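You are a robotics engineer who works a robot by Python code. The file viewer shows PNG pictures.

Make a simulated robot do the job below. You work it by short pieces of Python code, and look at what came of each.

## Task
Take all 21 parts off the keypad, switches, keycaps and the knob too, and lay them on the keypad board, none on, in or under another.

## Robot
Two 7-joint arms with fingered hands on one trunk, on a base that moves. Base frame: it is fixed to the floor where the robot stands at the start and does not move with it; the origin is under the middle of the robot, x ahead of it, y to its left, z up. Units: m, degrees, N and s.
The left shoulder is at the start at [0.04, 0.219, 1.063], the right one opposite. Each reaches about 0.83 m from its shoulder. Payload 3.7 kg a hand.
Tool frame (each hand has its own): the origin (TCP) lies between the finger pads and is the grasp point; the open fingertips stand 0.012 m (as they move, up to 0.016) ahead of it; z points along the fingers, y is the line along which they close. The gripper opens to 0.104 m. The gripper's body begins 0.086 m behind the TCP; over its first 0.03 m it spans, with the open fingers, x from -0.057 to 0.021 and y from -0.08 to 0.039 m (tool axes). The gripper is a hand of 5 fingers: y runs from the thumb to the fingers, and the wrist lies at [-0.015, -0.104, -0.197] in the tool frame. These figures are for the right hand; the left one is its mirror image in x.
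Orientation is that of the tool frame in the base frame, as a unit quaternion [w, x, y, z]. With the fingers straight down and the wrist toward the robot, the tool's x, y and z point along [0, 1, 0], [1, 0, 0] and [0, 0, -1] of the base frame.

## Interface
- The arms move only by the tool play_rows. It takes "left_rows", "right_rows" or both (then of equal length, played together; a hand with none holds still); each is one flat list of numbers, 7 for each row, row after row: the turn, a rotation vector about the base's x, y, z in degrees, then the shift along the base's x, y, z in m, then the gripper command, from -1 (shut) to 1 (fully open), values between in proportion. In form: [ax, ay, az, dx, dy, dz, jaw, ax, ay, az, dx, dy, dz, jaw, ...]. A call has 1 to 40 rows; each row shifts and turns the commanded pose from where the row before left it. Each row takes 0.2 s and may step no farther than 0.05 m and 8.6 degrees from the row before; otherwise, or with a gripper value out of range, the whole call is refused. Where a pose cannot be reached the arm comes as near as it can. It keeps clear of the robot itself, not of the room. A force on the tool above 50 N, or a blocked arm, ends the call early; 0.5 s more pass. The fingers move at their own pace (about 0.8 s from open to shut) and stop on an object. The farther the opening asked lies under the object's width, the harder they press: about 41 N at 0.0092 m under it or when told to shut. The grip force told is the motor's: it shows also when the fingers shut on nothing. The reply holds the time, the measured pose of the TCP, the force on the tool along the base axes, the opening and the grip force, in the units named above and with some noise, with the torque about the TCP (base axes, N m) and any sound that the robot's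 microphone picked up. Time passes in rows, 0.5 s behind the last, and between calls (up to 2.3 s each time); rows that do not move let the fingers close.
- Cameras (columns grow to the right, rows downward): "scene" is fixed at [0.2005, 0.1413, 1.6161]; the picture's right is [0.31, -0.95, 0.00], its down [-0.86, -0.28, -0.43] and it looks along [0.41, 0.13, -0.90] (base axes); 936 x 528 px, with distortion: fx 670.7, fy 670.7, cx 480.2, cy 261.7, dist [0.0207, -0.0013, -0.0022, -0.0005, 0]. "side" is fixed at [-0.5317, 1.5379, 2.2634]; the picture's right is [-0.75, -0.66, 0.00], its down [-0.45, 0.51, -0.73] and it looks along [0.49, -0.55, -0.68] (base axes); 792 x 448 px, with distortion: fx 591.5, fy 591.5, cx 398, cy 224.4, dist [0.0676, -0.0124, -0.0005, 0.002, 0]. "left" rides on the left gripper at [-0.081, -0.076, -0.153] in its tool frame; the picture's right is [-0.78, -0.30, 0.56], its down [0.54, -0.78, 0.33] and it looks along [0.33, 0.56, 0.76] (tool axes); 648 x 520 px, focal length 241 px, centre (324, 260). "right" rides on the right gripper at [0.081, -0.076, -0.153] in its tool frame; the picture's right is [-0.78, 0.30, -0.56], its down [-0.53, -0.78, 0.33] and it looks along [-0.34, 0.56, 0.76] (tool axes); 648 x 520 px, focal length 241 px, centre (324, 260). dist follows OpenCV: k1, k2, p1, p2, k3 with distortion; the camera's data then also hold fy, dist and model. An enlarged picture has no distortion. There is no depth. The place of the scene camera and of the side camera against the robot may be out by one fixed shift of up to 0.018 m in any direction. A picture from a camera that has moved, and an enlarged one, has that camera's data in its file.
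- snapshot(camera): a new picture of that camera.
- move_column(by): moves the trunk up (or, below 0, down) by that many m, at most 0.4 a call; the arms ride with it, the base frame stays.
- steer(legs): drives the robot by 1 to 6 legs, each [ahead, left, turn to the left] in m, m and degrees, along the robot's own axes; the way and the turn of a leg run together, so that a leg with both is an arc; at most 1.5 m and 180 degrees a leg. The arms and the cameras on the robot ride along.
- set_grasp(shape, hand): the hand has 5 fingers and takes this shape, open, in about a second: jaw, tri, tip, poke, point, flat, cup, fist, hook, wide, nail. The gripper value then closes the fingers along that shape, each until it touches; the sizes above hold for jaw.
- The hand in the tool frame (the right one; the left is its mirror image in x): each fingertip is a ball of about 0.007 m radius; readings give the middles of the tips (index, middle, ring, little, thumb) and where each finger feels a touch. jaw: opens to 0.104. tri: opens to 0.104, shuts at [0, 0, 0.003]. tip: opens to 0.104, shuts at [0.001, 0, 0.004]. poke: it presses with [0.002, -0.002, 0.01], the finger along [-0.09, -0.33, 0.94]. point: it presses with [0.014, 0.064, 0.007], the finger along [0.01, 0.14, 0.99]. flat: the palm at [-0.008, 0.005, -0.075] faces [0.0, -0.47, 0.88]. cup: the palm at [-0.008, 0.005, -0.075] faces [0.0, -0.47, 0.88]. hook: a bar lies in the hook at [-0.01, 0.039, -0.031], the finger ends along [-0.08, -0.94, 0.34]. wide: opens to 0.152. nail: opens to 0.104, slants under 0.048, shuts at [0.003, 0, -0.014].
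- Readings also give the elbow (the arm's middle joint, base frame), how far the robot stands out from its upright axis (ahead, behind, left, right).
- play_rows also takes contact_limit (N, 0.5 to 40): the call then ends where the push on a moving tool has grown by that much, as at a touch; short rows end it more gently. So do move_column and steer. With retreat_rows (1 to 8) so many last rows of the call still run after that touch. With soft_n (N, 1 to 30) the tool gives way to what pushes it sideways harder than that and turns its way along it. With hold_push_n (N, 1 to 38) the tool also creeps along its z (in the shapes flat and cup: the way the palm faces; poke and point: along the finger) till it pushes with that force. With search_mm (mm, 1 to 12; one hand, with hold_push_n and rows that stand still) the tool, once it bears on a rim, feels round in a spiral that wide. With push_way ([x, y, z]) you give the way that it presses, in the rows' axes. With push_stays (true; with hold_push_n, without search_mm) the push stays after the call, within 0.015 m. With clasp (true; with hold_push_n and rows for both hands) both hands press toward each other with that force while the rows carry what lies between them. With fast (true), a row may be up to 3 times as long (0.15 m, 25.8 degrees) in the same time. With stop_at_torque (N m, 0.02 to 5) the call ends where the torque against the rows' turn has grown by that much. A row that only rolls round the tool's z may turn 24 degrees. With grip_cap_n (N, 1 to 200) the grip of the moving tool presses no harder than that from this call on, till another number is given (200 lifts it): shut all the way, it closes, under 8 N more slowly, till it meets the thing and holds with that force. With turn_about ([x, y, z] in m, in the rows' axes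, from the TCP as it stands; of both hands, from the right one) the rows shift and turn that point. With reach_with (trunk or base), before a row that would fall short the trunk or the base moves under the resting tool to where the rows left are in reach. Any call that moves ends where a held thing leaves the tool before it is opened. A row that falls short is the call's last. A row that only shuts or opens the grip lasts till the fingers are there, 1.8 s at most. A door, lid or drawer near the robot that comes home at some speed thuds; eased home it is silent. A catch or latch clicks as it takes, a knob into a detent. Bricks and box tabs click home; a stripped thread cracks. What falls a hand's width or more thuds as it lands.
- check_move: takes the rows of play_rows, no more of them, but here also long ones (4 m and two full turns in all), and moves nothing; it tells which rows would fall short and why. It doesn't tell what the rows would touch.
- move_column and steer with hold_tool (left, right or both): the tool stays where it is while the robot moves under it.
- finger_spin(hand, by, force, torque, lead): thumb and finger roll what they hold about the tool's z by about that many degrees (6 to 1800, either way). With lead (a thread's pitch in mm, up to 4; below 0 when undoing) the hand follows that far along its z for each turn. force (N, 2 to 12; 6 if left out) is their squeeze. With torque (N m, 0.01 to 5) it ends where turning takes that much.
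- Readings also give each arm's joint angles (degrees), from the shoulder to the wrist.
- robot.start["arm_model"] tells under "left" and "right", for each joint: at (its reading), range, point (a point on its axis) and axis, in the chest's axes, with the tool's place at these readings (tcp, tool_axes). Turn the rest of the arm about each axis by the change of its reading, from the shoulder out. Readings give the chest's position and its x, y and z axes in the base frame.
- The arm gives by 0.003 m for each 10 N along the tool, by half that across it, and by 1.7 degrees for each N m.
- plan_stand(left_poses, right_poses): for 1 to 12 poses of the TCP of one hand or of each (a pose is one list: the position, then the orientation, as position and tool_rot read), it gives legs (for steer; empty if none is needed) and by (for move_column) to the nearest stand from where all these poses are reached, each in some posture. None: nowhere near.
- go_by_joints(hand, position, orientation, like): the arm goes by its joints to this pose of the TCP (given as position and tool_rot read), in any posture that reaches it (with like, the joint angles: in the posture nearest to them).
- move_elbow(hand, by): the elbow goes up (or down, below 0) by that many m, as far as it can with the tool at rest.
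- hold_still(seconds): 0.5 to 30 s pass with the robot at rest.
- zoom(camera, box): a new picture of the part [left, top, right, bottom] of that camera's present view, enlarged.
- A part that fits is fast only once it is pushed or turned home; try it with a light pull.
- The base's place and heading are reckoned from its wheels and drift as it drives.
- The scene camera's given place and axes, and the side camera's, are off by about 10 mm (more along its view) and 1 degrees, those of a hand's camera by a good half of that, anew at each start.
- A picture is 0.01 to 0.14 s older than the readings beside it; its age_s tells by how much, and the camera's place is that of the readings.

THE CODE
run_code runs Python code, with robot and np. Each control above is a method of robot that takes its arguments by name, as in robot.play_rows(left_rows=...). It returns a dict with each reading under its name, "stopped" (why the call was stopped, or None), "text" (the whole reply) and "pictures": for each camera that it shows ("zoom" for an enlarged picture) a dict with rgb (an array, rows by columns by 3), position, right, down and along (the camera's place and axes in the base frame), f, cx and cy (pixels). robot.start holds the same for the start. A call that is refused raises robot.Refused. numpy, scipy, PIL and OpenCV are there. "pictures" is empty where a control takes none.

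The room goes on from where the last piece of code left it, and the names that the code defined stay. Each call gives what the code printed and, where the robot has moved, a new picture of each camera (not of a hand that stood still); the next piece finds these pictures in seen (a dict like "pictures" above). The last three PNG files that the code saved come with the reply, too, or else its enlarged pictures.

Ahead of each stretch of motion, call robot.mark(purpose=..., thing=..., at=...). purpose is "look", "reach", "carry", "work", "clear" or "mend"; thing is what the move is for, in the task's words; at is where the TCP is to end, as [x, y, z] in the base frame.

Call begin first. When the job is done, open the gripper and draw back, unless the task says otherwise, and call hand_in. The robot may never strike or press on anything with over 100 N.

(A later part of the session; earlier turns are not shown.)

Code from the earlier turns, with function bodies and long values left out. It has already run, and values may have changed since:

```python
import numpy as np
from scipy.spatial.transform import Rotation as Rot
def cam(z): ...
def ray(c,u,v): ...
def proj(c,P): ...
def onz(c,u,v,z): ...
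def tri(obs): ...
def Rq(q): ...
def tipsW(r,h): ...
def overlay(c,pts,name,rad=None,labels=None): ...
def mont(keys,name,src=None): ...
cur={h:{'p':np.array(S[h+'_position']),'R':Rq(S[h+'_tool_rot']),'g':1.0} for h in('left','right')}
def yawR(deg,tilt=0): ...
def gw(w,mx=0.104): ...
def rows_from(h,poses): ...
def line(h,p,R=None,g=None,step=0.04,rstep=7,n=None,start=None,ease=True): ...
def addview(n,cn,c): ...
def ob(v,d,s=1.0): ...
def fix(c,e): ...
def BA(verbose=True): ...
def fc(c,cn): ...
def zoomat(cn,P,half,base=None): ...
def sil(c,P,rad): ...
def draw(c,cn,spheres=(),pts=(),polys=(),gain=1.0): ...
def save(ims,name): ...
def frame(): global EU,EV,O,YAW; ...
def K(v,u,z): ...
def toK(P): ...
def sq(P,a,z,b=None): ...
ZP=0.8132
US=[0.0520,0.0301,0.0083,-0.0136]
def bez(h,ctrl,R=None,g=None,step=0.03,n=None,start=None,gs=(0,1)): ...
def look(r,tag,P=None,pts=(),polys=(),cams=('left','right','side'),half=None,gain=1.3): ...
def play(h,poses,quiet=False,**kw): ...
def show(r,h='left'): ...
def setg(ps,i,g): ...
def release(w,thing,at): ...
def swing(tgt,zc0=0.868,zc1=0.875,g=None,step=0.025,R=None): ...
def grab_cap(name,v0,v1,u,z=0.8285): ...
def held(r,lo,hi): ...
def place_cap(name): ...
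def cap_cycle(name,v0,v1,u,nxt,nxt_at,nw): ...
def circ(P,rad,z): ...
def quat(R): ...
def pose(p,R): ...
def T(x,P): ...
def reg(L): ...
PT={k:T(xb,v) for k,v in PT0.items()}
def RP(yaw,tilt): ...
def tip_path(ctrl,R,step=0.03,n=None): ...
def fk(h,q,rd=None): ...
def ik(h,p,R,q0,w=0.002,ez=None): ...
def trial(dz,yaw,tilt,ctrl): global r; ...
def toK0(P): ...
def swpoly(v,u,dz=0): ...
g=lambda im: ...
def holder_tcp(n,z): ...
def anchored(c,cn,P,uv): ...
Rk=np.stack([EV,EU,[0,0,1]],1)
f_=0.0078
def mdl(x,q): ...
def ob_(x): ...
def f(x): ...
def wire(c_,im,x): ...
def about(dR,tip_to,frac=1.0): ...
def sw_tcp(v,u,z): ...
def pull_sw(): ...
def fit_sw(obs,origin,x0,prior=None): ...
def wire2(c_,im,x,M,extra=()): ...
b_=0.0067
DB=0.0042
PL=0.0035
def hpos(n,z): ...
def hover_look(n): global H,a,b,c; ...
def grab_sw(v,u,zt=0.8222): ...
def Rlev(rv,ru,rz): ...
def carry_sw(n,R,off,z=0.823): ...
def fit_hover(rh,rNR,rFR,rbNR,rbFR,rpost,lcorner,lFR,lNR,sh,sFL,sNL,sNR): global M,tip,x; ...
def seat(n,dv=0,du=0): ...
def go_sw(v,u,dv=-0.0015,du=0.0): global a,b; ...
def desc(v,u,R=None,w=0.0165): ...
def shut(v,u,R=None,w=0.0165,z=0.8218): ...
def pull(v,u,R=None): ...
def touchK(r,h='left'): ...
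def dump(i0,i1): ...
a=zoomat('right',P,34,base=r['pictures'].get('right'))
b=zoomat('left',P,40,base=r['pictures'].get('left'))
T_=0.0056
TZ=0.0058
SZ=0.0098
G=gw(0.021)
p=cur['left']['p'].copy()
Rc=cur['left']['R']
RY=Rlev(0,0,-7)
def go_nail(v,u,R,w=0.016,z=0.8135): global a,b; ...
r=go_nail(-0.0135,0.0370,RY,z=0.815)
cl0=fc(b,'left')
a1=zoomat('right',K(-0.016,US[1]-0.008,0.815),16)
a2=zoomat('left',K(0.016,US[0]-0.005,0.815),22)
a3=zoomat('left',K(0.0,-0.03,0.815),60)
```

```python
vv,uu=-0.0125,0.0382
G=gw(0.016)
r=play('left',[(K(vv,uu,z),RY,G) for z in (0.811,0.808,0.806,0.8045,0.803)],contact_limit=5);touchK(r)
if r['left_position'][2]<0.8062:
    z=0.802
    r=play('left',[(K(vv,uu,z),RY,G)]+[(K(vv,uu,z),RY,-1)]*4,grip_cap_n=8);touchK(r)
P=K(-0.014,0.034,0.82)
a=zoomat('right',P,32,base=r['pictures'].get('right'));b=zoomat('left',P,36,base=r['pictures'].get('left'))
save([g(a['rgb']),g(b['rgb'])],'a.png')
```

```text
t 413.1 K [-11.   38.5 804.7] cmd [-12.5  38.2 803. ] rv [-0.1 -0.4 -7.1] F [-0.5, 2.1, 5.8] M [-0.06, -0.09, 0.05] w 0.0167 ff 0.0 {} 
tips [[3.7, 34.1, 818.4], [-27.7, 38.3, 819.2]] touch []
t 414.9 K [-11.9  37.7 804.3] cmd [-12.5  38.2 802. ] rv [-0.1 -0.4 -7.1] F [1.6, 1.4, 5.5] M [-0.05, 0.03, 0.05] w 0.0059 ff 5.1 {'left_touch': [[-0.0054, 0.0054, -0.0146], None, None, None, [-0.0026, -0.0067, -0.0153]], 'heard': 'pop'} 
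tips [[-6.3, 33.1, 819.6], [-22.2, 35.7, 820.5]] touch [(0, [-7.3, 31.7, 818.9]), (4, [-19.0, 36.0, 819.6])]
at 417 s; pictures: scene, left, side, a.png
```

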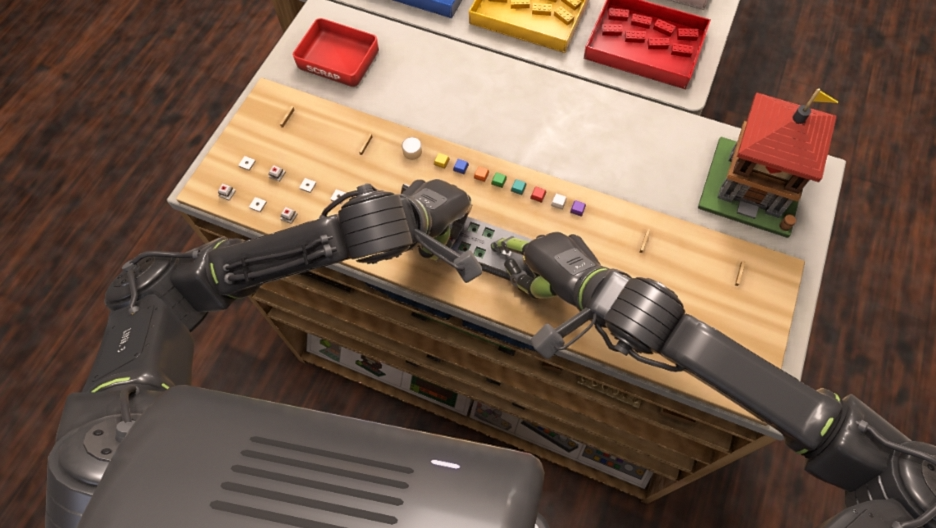

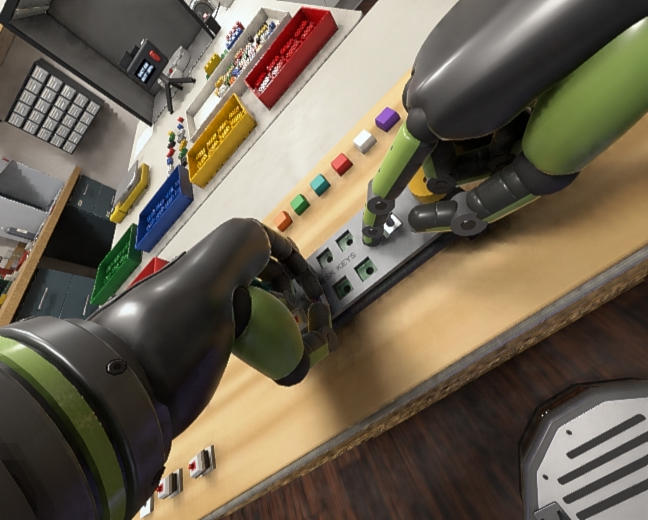

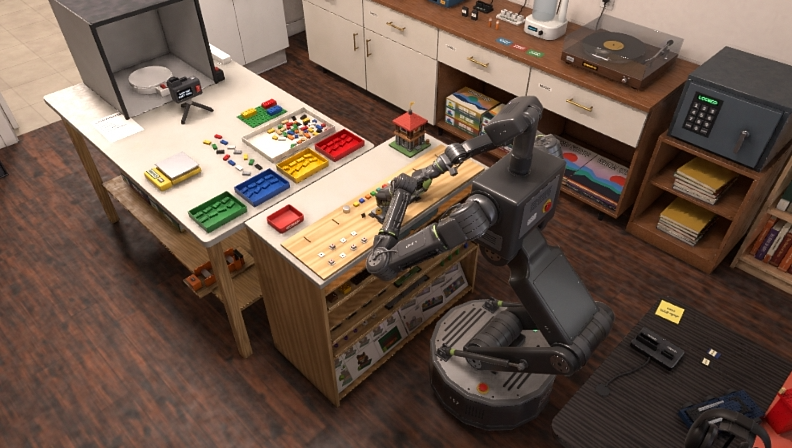

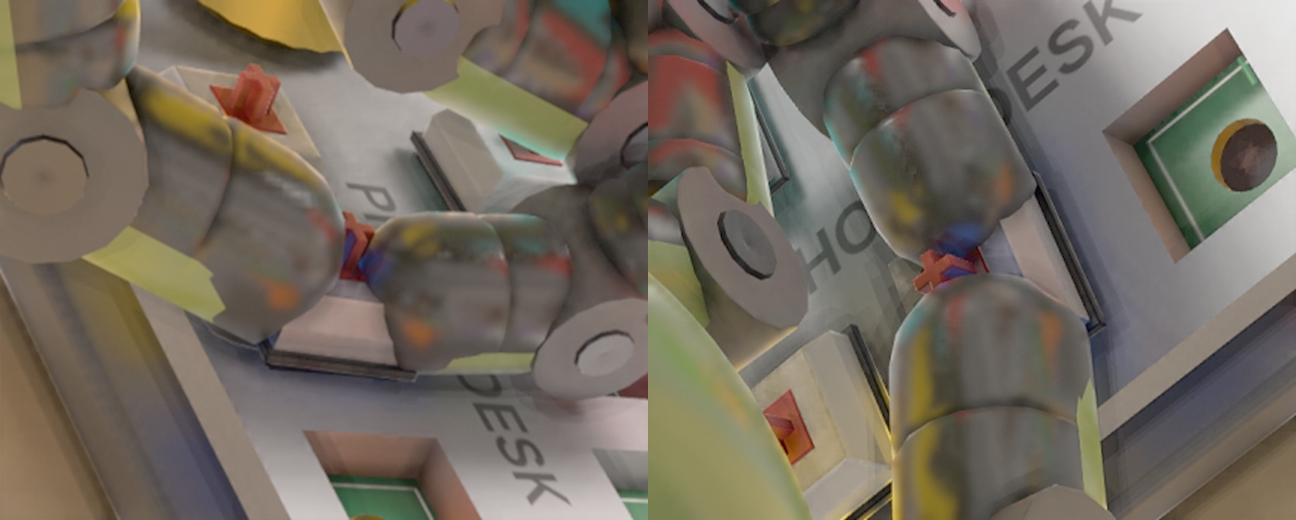

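```python
vv,uu=-0.0119,0.0387
robot.mark(purpose='work',thing='switch',at=list(K(vv,uu,0.82)))
r=play('left',[(K(vv,uu,z),RY,-1) for z in (0.8035,0.805,0.8065,0.808,0.8095,0.811,0.8125)],grip_cap_n=2.5);touchK(r)
P=K(-0.014,0.034,0.823)
a=zoomat('right',P,32,base=r['pictures'].get('right'))
save([g(a['rgb'])],'a.png')
```

```text
t 420.4 K [-11.   38.3 813.5] cmd [-11.9  38.7 812.5] rv [-0.1 -0.2 -7.1] F [0.6, -0.2, -0.8] M [-0.01, -0.02, -0.02] w 0.0018 ff 2.8 {'left_touch': [[-0.0046, 0.0002, -0.0098], None, None, None, None]} 
tips [[-6.6, 33.5, 828.0], [-20.6, 37.0, 829.8]] touch [(0, [-11.5, 33.7, 823.3])]
at 422 s; pictures: scene, right, left, side, a.png
```

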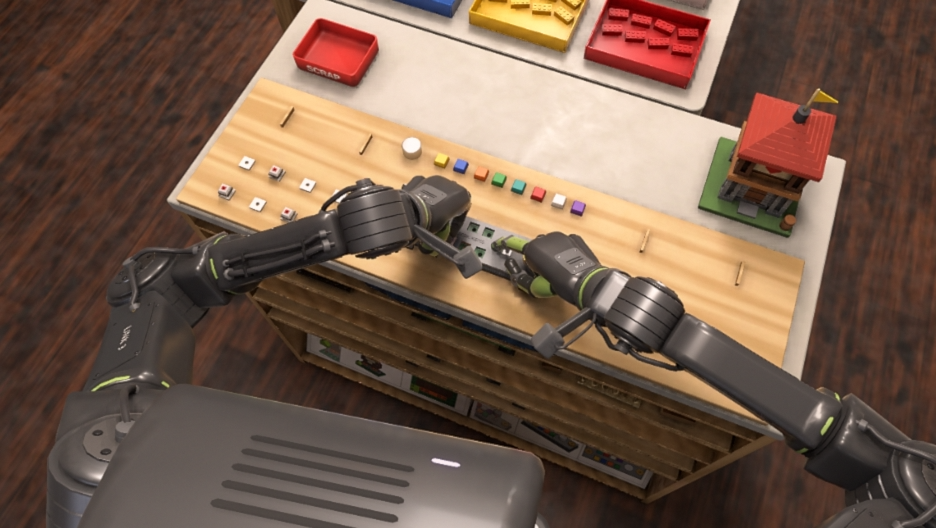

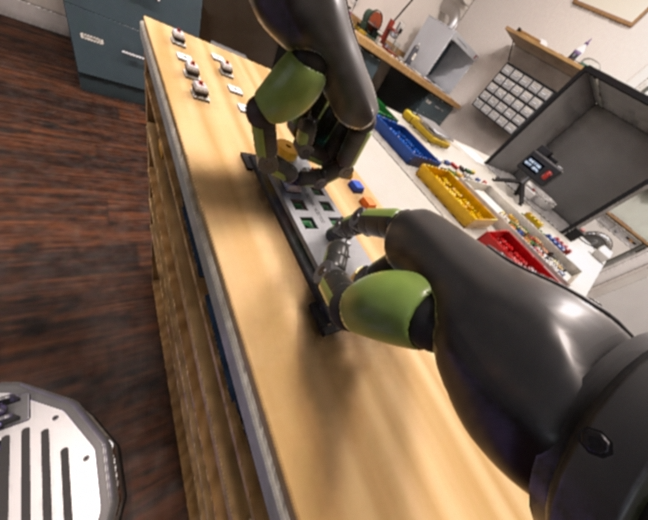

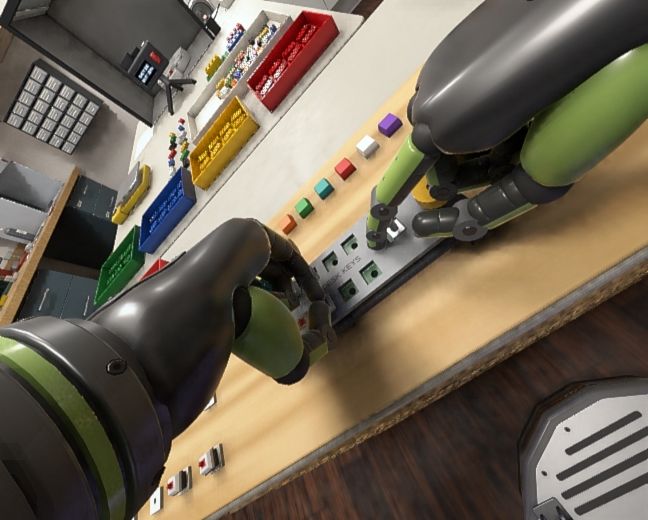

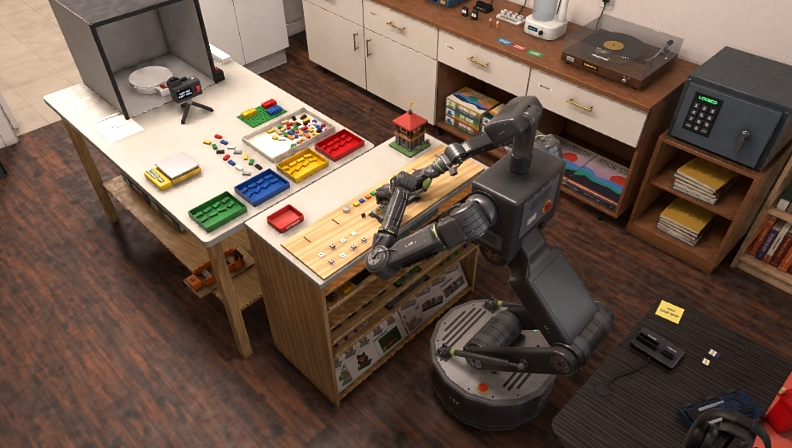

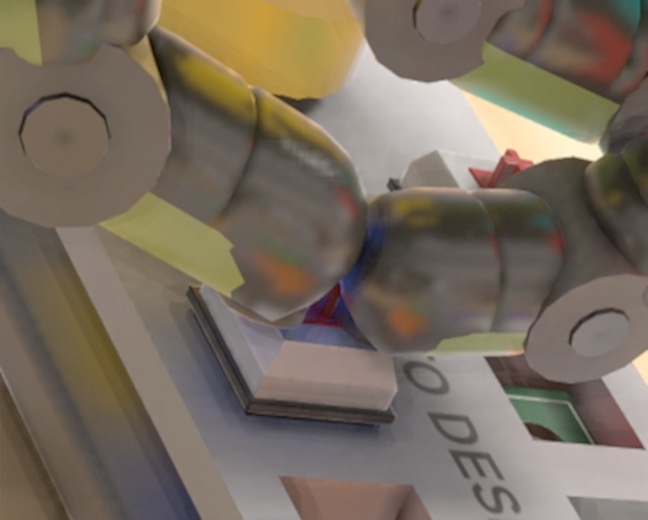

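```python
vv,uu=-0.0132,0.0385
robot.mark(purpose='mend',thing='switch',at=list(K(vv,uu,0.804)))
G=gw(0.016)
r=play('left',[(K(vv,uu,0.8135),RY,G),(K(vv,uu,0.8125),RY,G)]+[(K(vv,uu,z),RY,G) for z in (0.810,0.8075,0.8055,0.804,0.803)]);touchK(r)
ok=r['left_position'][2]<0.8065 and not r.get('heard')
if ok:
    z=0.803
    r=play('left',[(K(vv,uu,z),RY,-1)]*3,grip_cap_n=2.2);touchK(r)
P=K(-0.014,0.034,0.82)
a=zoomat('right',P,28,base=r['pictures'].get('right'))
save([g(a['rgb'])],'a.png')
```

```text
t 424.8 K [-12.2  38.7 805.6] cmd [-13.2  38.5 803. ] rv [-0.1 -0.4 -7. ] F [-0.5, 3.2, 5.6] M [-0.04, -0.1, 0.09] w 0.0167 ff 0.1 {} 
tips [[2.2, 33.8, 819.4], [-28.6, 38.3, 820.8]] touch []
t 426.2 K [-12.2  38.3 805.6] cmd [-13.2  38.5 803. ] rv [-0.1 -0.4 -7. ] F [-0.3, 1.7, 6.5] M [-0.09, -0.16, 0.09] w 0.0097 ff 2.4 {} 
tips [[-2.4, 33.6, 819.5], [-26.6, 37.8, 820.4]] touch []
at 428 s; pictures: scene, right, left, side, a.png
```

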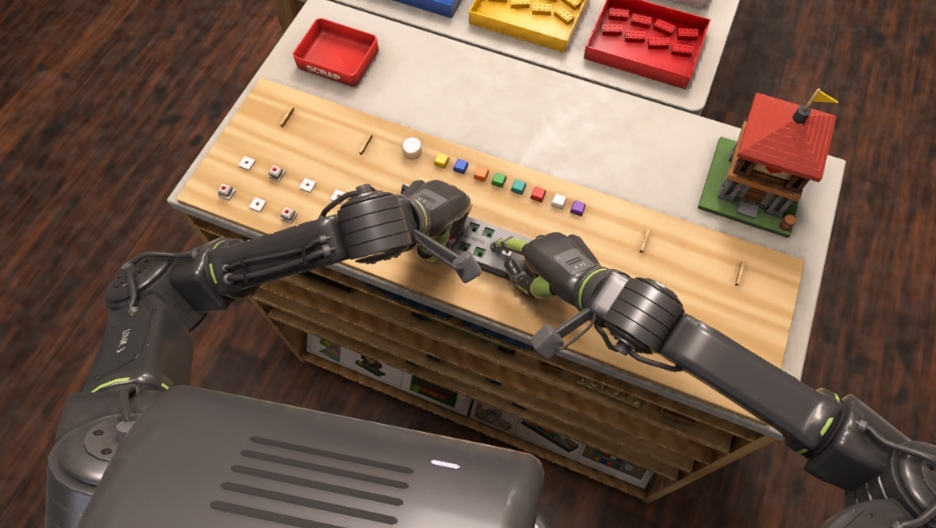

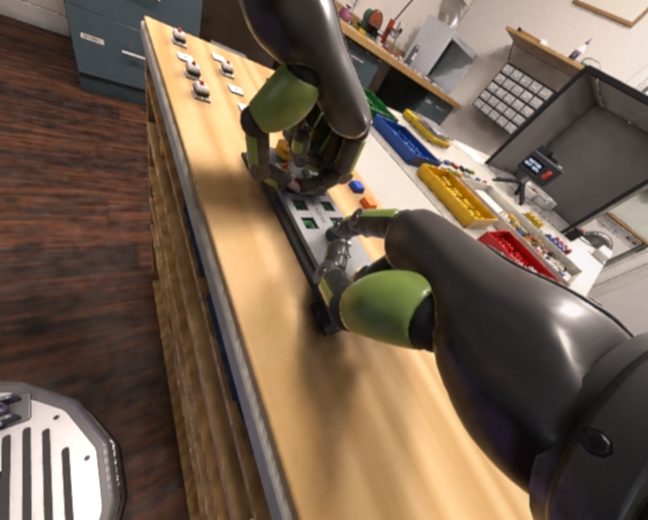

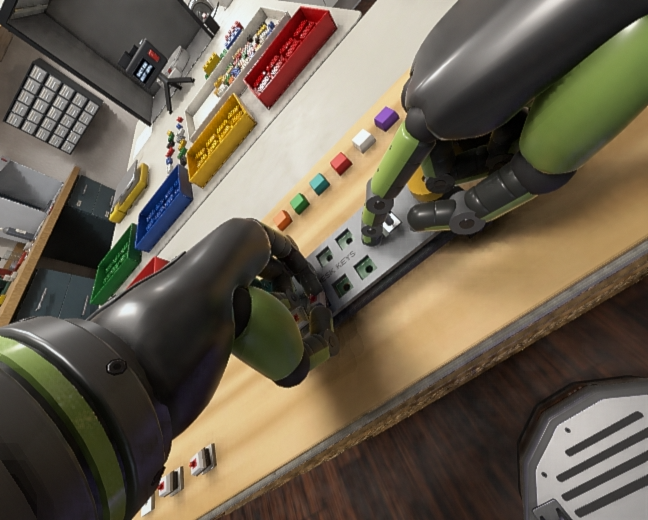

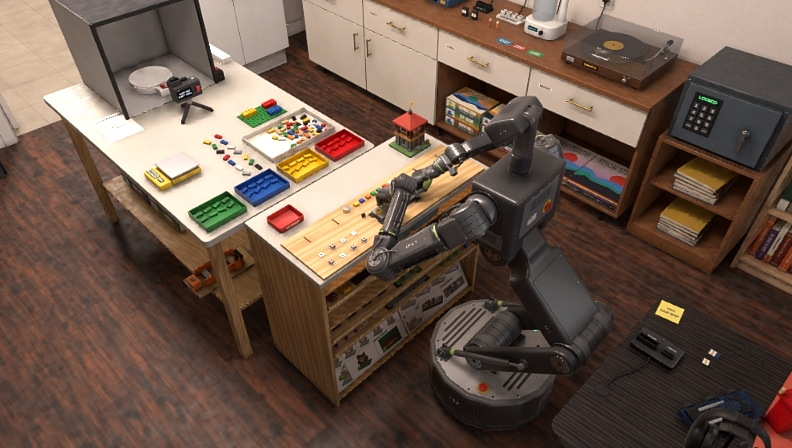

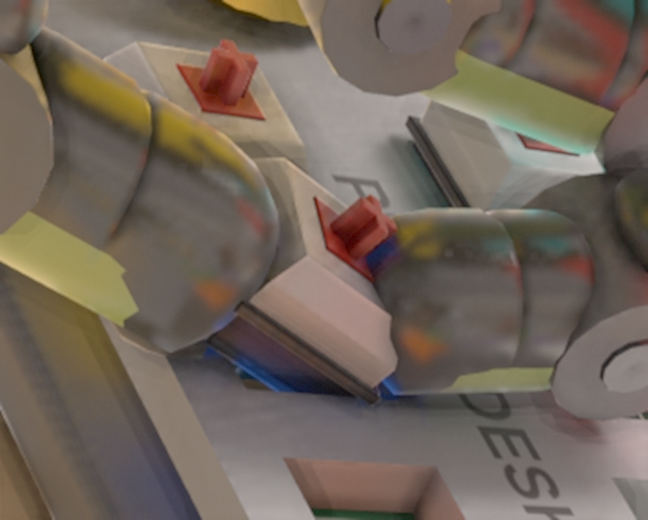

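```python
a=zoomat('right',P,28);b=zoomat('left',P,34)
save([g(a['rgb']),g(b['rgb'])],'a.png')
```

```text
at 433 s; pictures: a.png
```

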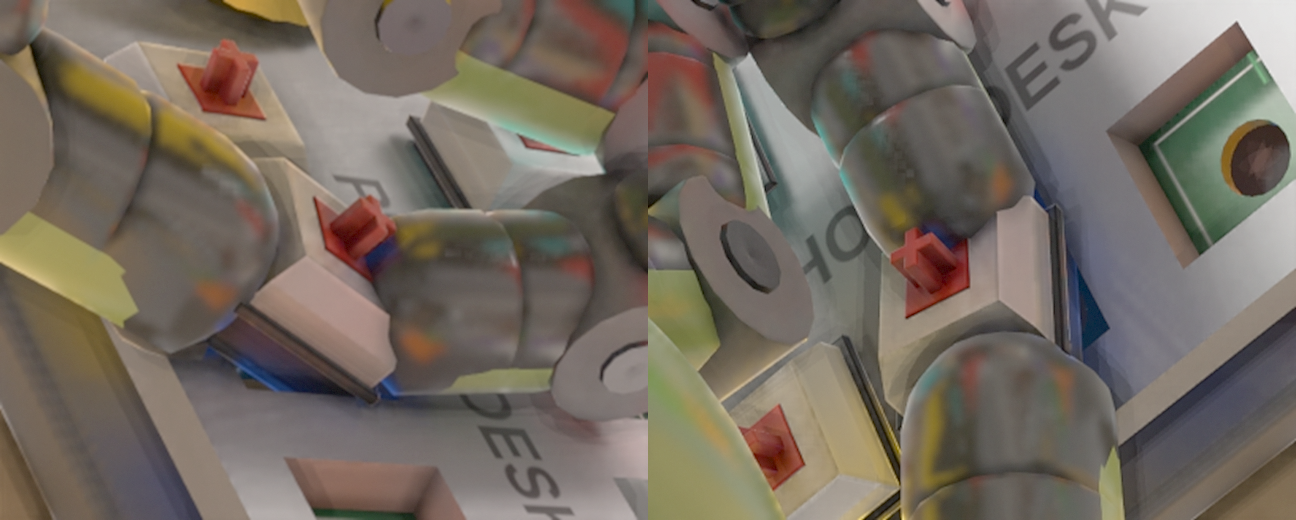

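```python
Hc=K(-0.016,US[1],ZP);H2=K(-0.016,US[2],ZP)
cr=anchored(a,'right',H2+EV*0.007+EU*0.007,(436,467));cl=anchored(b,'left',H2-EV*0.007+EU*0.007,(1185-648,268))
obs=[(cr,(-f_,-f_,0),(235,310),2),(cr,(f_,-f_,0),(373,403),2),(cr,(-b_,-b_,-DB),(210,343),3),(cr,(-T_,-T_,TZ),(308,258),2),(cr,(-T_,T_,TZ),(285,160),3),(cr,(0,0,SZ),(374,218),3),
(cl,(f_,-f_,0.0008),(1054-648,204),2),(cl,(-f_,-f_,0.0008),(1062-648,348),3),(cl,(-T_,-T_,TZ),(998-648,300),2),(cl,(T_,-T_,TZ),(997-648,212),3),(cl,(0,0,SZ),(912-648,254),3)]
x,tip,M=fit_sw(obs,Hc,[0,0,0.004,0,0.4,0],prior=60)
ex=[sq(Hc,0.014,ZP)]
save([wire2(cr,a['rgb'],x,M,ex),wire2(cl,b['rgb'],x,M,ex)],'a.png')
o=np.array([2.7,4.7,0])
for nm,q in [('near flange',(-f_,0,0.0004)),('far flange',(f_,0,0.0004)),('near top',(-T_,0,TZ)),('far top',(T_,0,TZ)),('near bottom',(-b_,0,-0.005)),('post',(0,0,-0.0085))]: print(nm,np.round(toK(M(x,np.array(q)))*1000+o,1))
```

```text
centre [-1.4272  1.0126  3.4592] rot [ 5.3639 23.3856 -9.123 ] post [-4.4095  1.9556 -3.5769] res [ 1.   0.1 -0.   1.  -1.2 -0.9 -1.4  0.2 -2.6  0.2  0.8 -1.3  0.   0.4  0.  -0.3  0.3  0.2 -0.4 -4.4 -1.5 -1.3]
near flange [-21.6  36.8 820.2]
far flange [ -7.5  34.7 813.9]
near top [-17.6  35.9 824.2]
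far top [ -7.4  34.3 819.7]
near bottom [-22.7  37.3 814.8]
post [-18.   36.9 808.9]
at 433 s; pictures: a.png
```

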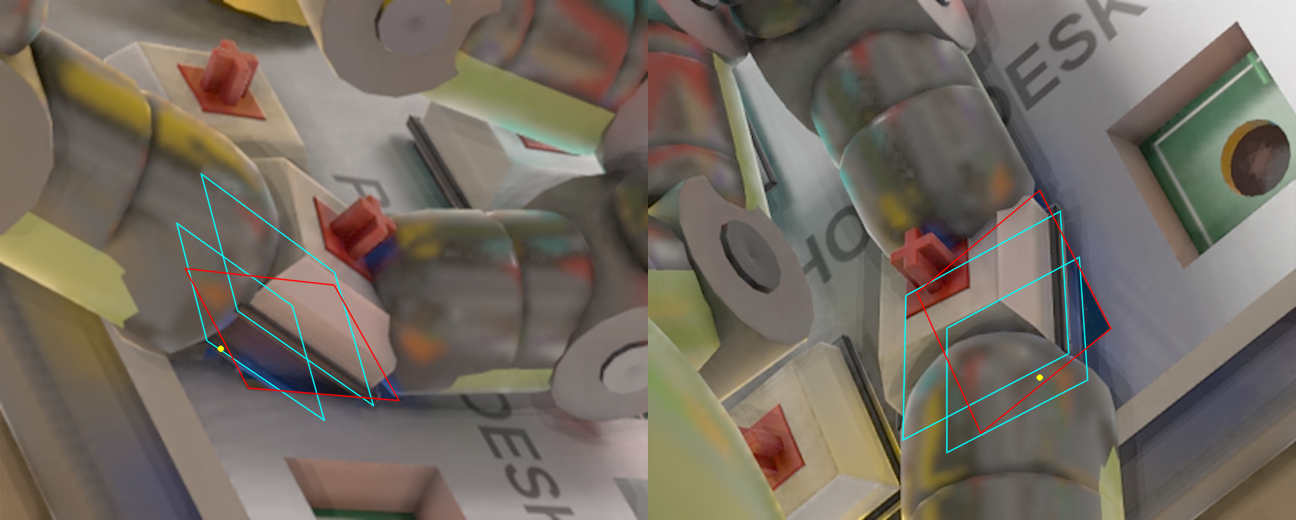

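```python
vv,uu=-0.0130,0.0388
robot.mark(purpose='carry',thing='switch',at=list(PT['HF2']))
r=play('left',[(K(vv,uu,z),RY,-1) for z in (0.8045,0.806,0.8078,0.810,0.813,0.817,0.821)],grip_cap_n=1.6);touchK(r)
P=K(-0.014,0.034,0.83)
a=zoomat('right',P,34,base=r['pictures'].get('right'));b=zoomat('left',P,40,base=r['pictures'].get('left'))
save([g(a['rgb']),g(b['rgb'])],'a.png')
```

```text
t 435.0 K [-12.2  38.2 820.7] cmd [-13.   38.8 821. ] rv [-0.1 -0.2 -7.2] F [-0.7, 0.1, 0.0] M [0.02, -0.04, -0.01] w 0.0069 ff 1.7 {'left_touch': [None, None, None, None, [-0.0034, -0.008, -0.0107]]} 
tips [[-4.2, 32.8, 834.3], [-25.6, 36.2, 835.7]] touch [(4, [-20.7, 35.9, 831.4])]
at 437 s; pictures: scene, left, side, a.png
```

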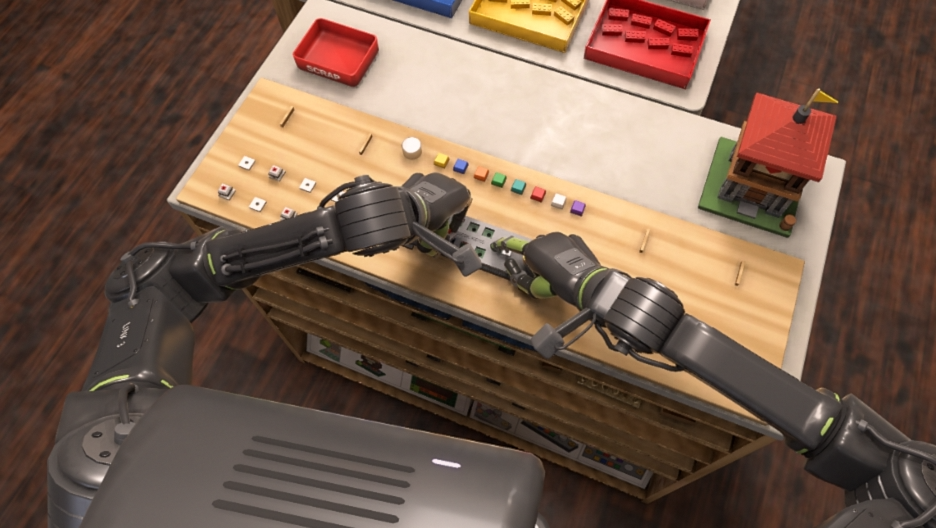

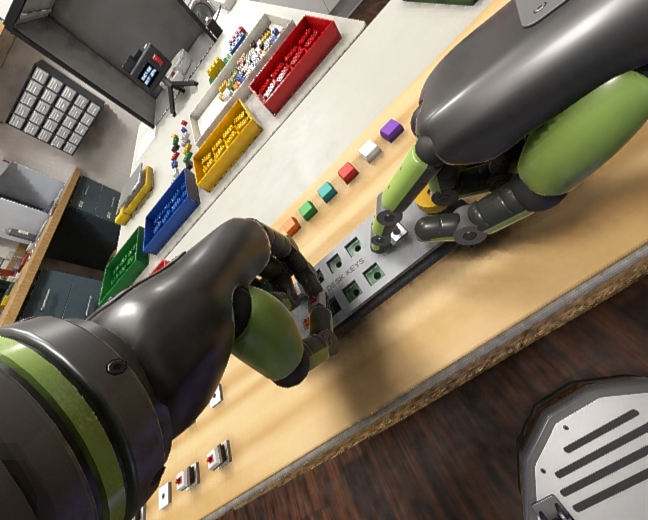

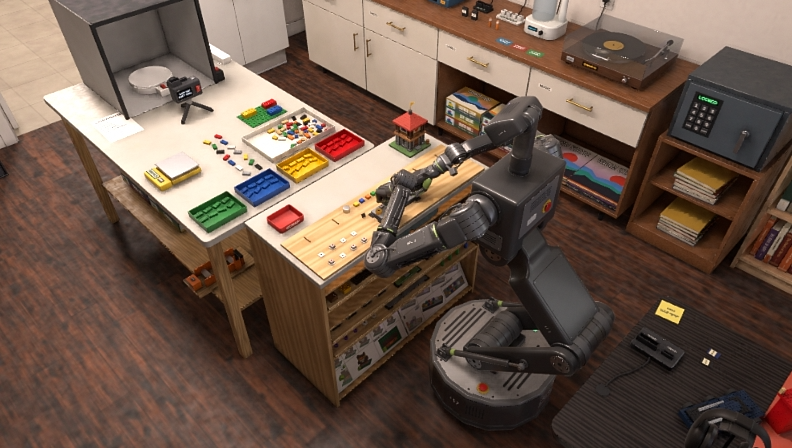

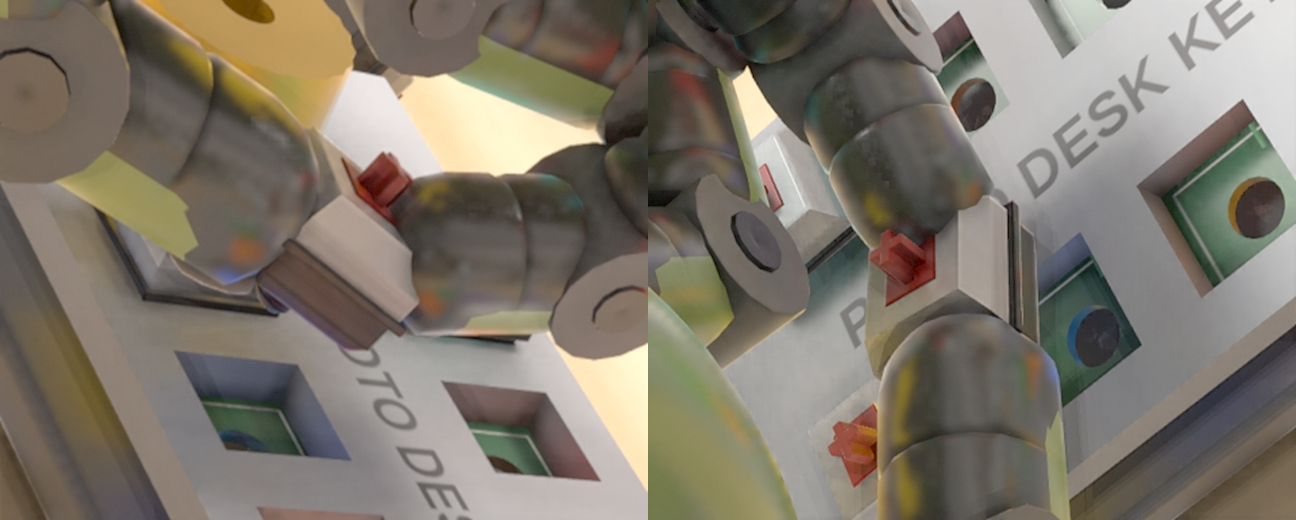

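```python
cr=anchored(a,'right',Hc+EV*0.007-EU*0.007,(351,460));cl=anchored(b,'left',Hc-EV*0.007-EU*0.007,(1140-648,343))
obs=[(cr,(-f_,-f_,0),(284,245),2),(cr,(f_,-f_,0),(398,336),2),(cr,(-b_,-b_,-DB),(259,275),3),(cr,(b_,-b_,-DB),(360,349),3),(cr,(-T_,-T_,TZ),(347,196),2),(cr,(0,0,SZ),(396,170),3),
(cl,(f_,-f_,0.0008),(1010-648,203),2),(cl,(-f_,-f_,0.0008),(1015-648,325),4),(cl,(-T_,-T_,TZ),(958-648,290),2),(cl,(T_,-T_,TZ),(957-648,213),3),(cl,(0,0,SZ),(888-648,250),3)]
x,tip,M=fit_sw(obs,Hc,[0,0,0.018,0,0.4,0],prior=60)
ex=[sq(Hc,0.014,ZP)]
save([wire2(cr,a['rgb'],x,M,ex),wire2(cl,b['rgb'],x,M,ex)],'a.png')
hl=toK(onz(fc(b,'left'),1140-648,343,ZP))*1000+[7,7,0];print('hole by left cam',hl)
o=hl-toK(Hc)*1000;o[2]=0
for nm,q in [('near flange',(-f_,0,0.0004)),('far top',(T_,0,TZ)),('post',(0,0,-0.0085))]: print(nm,np.round(toK(M(x,np.array(q)))*1000+o,1))
offc=toK(M(x,np.array([0,0,-0.0077])))*1000+o-toK(np.array(r['left_position']))*1000;print('post-tcp (left cam coords)',offc)
```

```text
centre [-2.328  -0.1426 19.2646] rot [-0.6012 24.628  -7.596 ] post [-5.5325 -0.005  12.2645] res [-0.2 -0.5 -0.6 -0.1 -1.1  0.4 -2.2  1.3 -3.7  0.5 -0.8 -1.8 -0.1 -1.4  0.2 -0.9 -0.1 -2.3 -0.2 -4.8 -2.6 -0.6]
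hole by left cam [-15.0653  36.843  813.2   ]
near flange [-24.3  37.7 836.1]
far top [ -9.9  35.9 835.4]
post [-20.9  36.9 824.7]
post-tcp (left cam coords) [-8.3524 -1.3777  4.7645]
at 437 s; pictures: a.png
```

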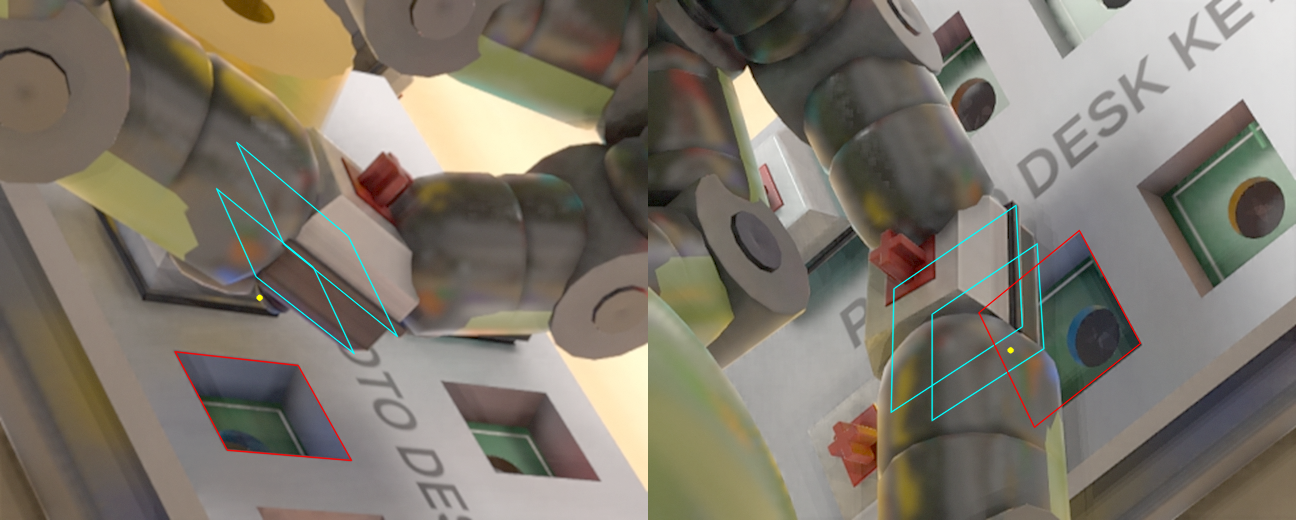

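```python
Rc=cur['left']['R']
Rn=Rot.from_rotvec([0,0,np.radians(-22)])*Rlev(0,-13,0)
dR=Rn*Rc.inv()
off=dR.apply(Rk@np.array([-0.007,-0.0025,0.0048]))
H=PT['HF2']
tg=H+[0,0,0.007]-off+EU*0.001-EV*0.001
robot.mark(purpose='carry',thing='switch',at=list(tg-[0,0,0.007]))
ps=bez('left',[K(-0.012,0.04,0.852),K(-0.005,0.13,0.85),tg+[0,0,0.045],tg],R=Rn,n=11)
print(np.round([toK(p[0])*1000 for p in ps],0).tolist())
t=robot.check_move(left_rows=rows_from('left',ps))['text'].split('\n')[0];assert 'every row' in t,t
r=play('left',ps);touchK(r)
hover_look('HF2')
```

```text
[[-12.0, 46.0, 833.0], [-10.0, 63.0, 840.0], [-8.0, 86.0, 844.0], [-6.0, 112.0, 845.0], [-4.0, 139.0, 845.0], [-1.0, 167.0, 843.0], [1.0, 194.0, 839.0], [4.0, 220.0, 833.0], [6.0, 241.0, 825.0], [7.0, 256.0, 814.0], [7.0, 261.0, 801.0]]
t 440.6 K [  8.4 259.7 799.7] cmd [  7.4 261.  800.8] rv [ -3.4 -12.5 -22.1] F [-0.2, 0.7, 0.6] M [0.02, -0.02, 0.03] w 0.0069 ff 1.5 {'left_touch': [[-0.0037, 0.0069, -0.0121], None, None, None, [-0.0052, -0.0079, -0.0109]]} 
tips [[11.8, 253.6, 814.9], [-7.8, 262.3, 811.6]] touch [(0, [10.7, 254.8, 813.0]), (4, [-2.9, 258.7, 808.6])]
at 444 s; pictures: scene, left, side, a.png, b.png
```

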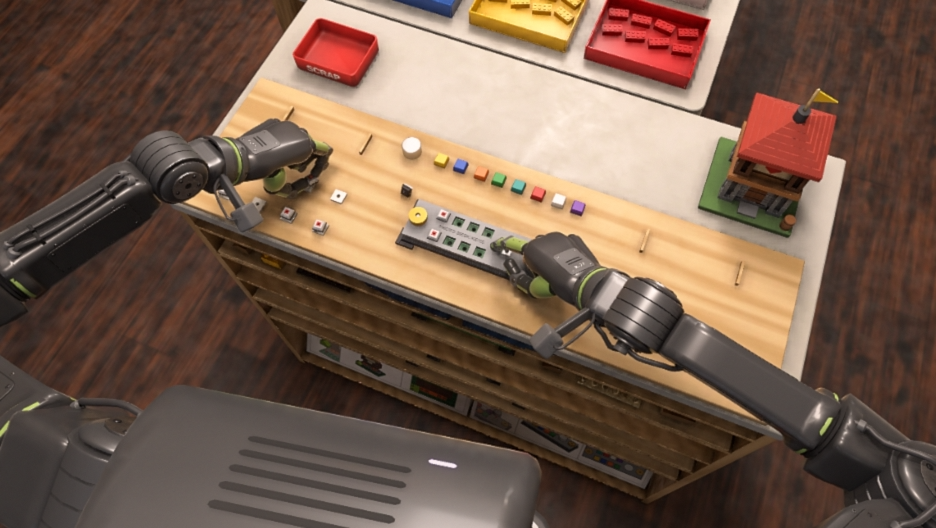

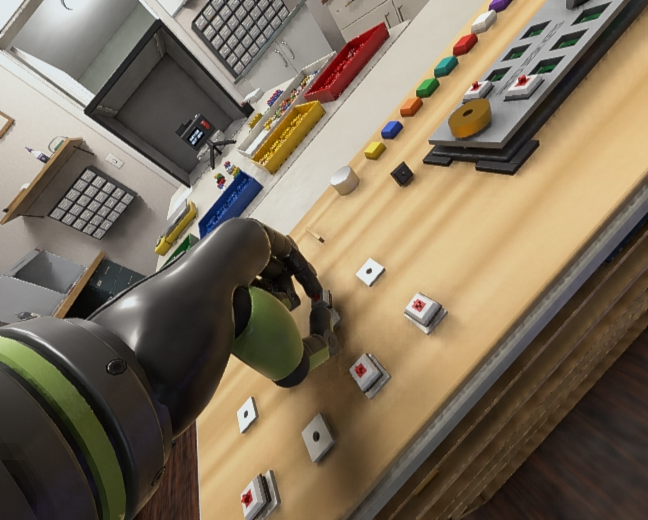

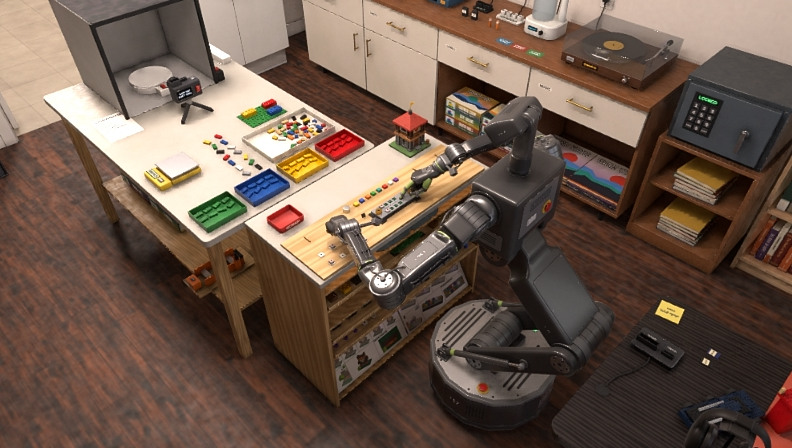

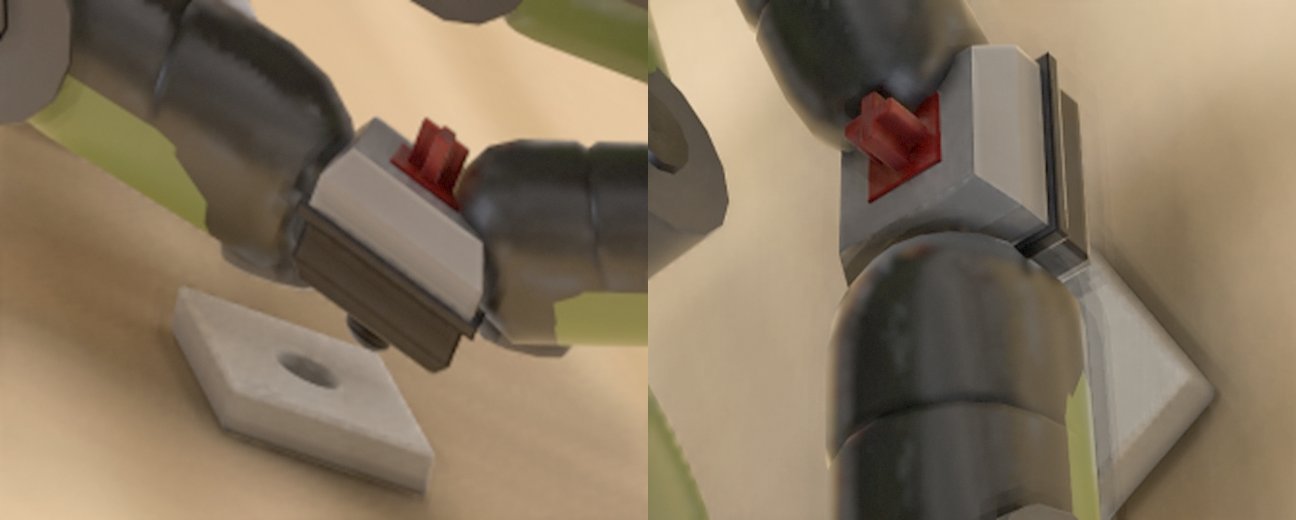

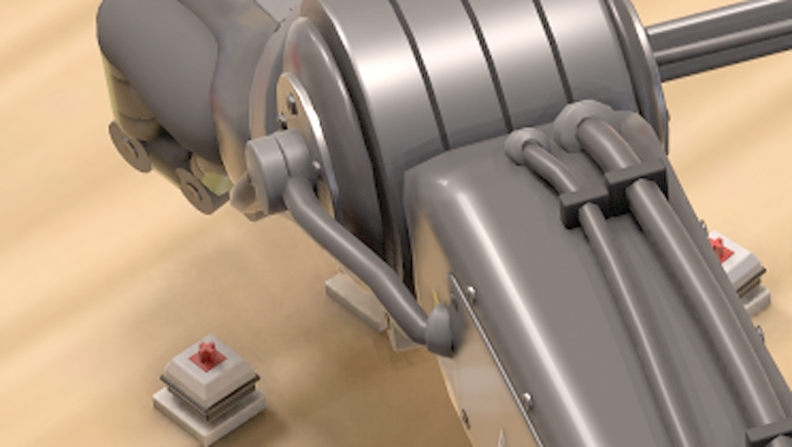

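```python
cr=anchored(a,'right',H,(309,371));cl=anchored(b,'left',H-EV*0.009-EU*0.009,(1207-648,387))
obs=[(cr,(-f_,-f_,0),(302,208),2),(cr,(f_,-f_,0),(473,337),2),(cr,(b_,-b_,-DB),(444,369),4),(cr,(0,0,-DB-PL),(364,336),1.5),(cr,(-T_,-T_,TZ),(355,148),2),(cr,(T_,-T_,TZ),(482,245),2),(cr,(-T_,T_,TZ),(377,118),2),(cr,(0,0,SZ),(447,134),3),
(cl,(f_,-f_,0.0008),(1041-648,58),2),(cl,(-f_,-f_,0.0008),(1050-648,223),2),(cl,(T_,-T_,TZ),(973-648,47),3),(cl,(-T_,-T_,TZ),(974-648,177),2),(cl,(0,0,SZ),(867-648,118),3)]
x,tip,M=fit_sw(obs,H,[0,0,0.012,0,0.2,-0.4],prior=60)
ex=[sq(H,0.018,0.797),np.array([H,H+[0,0,0.01]])]
save([wire2(cr,a['rgb'],x,M,ex),wire2(cl,b['rgb'],x,M,ex)],'a.png')
print('tcp - post',(toK(np.array(r['left_position']))-toK(tip))*1000)
print('holder by left cam',toK(onz(fc(b,'left'),1207-648,387,0.797))*1000+[9,9,0],toK(H)*1000)
```

```text
centre [ 2.8352 -7.9411 14.5659] rot [ -2.3772  12.7939 -22.8388] post [ 1.113  -7.9127  7.061 ] res [ 1.3 -3.8  4.6 -0.2  1.2  0.6  0.1 -0.7  4.1 -1.2  4.3  0.  -0.1 -0.2  2.6  0.1  4.5 -0.3  4.8  2.3  0.2  3.4  1.1  1.   0.2  4.1]
tcp - post [ 7.1423  7.9546 -4.3538]
holder by left cam [ -5.2938 263.5656 797.    ] [  0.1395 259.6974 796.9927]
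at 444 s; pictures: a.png
```

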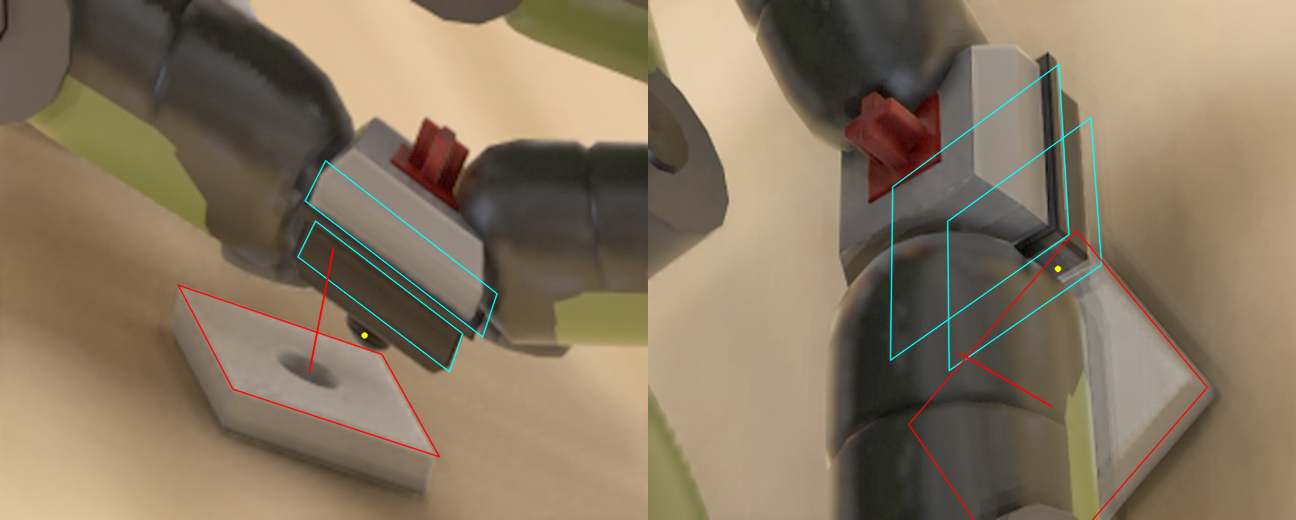

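```python
cl=anchored(b,'left',H-EV*0.009-EU*0.009-[0,0,0.004],(1219-648,396))
obs=[(cr,(-f_,-f_,0),(302,208),2),(cr,(f_,-f_,0),(473,337),2),(cr,(b_,-b_,-DB),(444,369),4),(cr,(0,0,-DB-PL),(364,336),1.5),(cr,(-T_,-T_,TZ),(355,148),2),(cr,(T_,-T_,TZ),(482,245),2),(cr,(-T_,T_,TZ),(377,118),2),(cr,(0,0,SZ),(447,134),3),
(cl,(f_,-f_,0.0008),(1041-648,58),2),(cl,(-f_,-f_,0.0008),(1050-648,223),2),(cl,(T_,-T_,TZ),(973-648,47),3),(cl,(-T_,-T_,TZ),(974-648,177),2),(cl,(0,0,SZ),(867-648,118),3)]
x,tip,M=fit_sw(obs,H,[0,0,0.012,0,0.2,-0.4],prior=60)
ex=[sq(H,0.018,0.797),sq(H,0.018,0.793),np.array([H,H+[0,0,0.01]])]
save([wire2(cr,a['rgb'],x,M,ex),wire2(cl,b['rgb'],x,M,ex)],'a.png')
print('tcp - post',(toK(np.array(r['left_position']))-toK(tip))*1000)
print('holder by left cam',toK(onz(fc(b,'left'),1219-648,396,0.793))*1000+[9,9,0],toK(H)*1000)
print([ (k,v) for k,v in r.items() if 'robot x' in k or 'chest' in k])
sc=robot.snapshot(camera='scene')['pictures']['scene'];print(sc['position'],sc['along'])
d=zoomat('scene',H+[0,0,0.008],20,base=sc);save([draw(d,'scene',polys=ex,gain=1.6)],'b.png')
```

```text
centre [ 2.3937 -8.3325 14.5317] rot [  0.794   10.0883 -25.064 ] post [ 1.1106 -7.9387  6.9496] res [-3.9 -0.2  0.4  1.  -0.2  1.2 -0.1  0.3 -1.7  1.1 -0.6  0.8 -1.9 -0.7 -0.3  0.   0.1 -5.3 -0.2  1.2 -2.1 -0.5 -2.6 -2.  -2.6 -0.8]
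tcp - post [ 7.1447  7.9805 -4.2423]
holder by left cam [ -3.164  264.1953 793.    ] [  0.1395 259.6974 796.9927]
[('robot x, y, heading', [0.1319, 0.2176, -0.4]), ('chest position', [0.1313, 0.219, 1.0667]), ('chest axes', [[1.0, -0.0014, 0.0006], [0.0014, 1.0, 0.0], [-0.0006, 0.0, 1.0]])]
[0.2005 0.1413 1.6161] [ 0.4084  0.1346 -0.9028]
at 448 s; pictures: a.png, b.png
```

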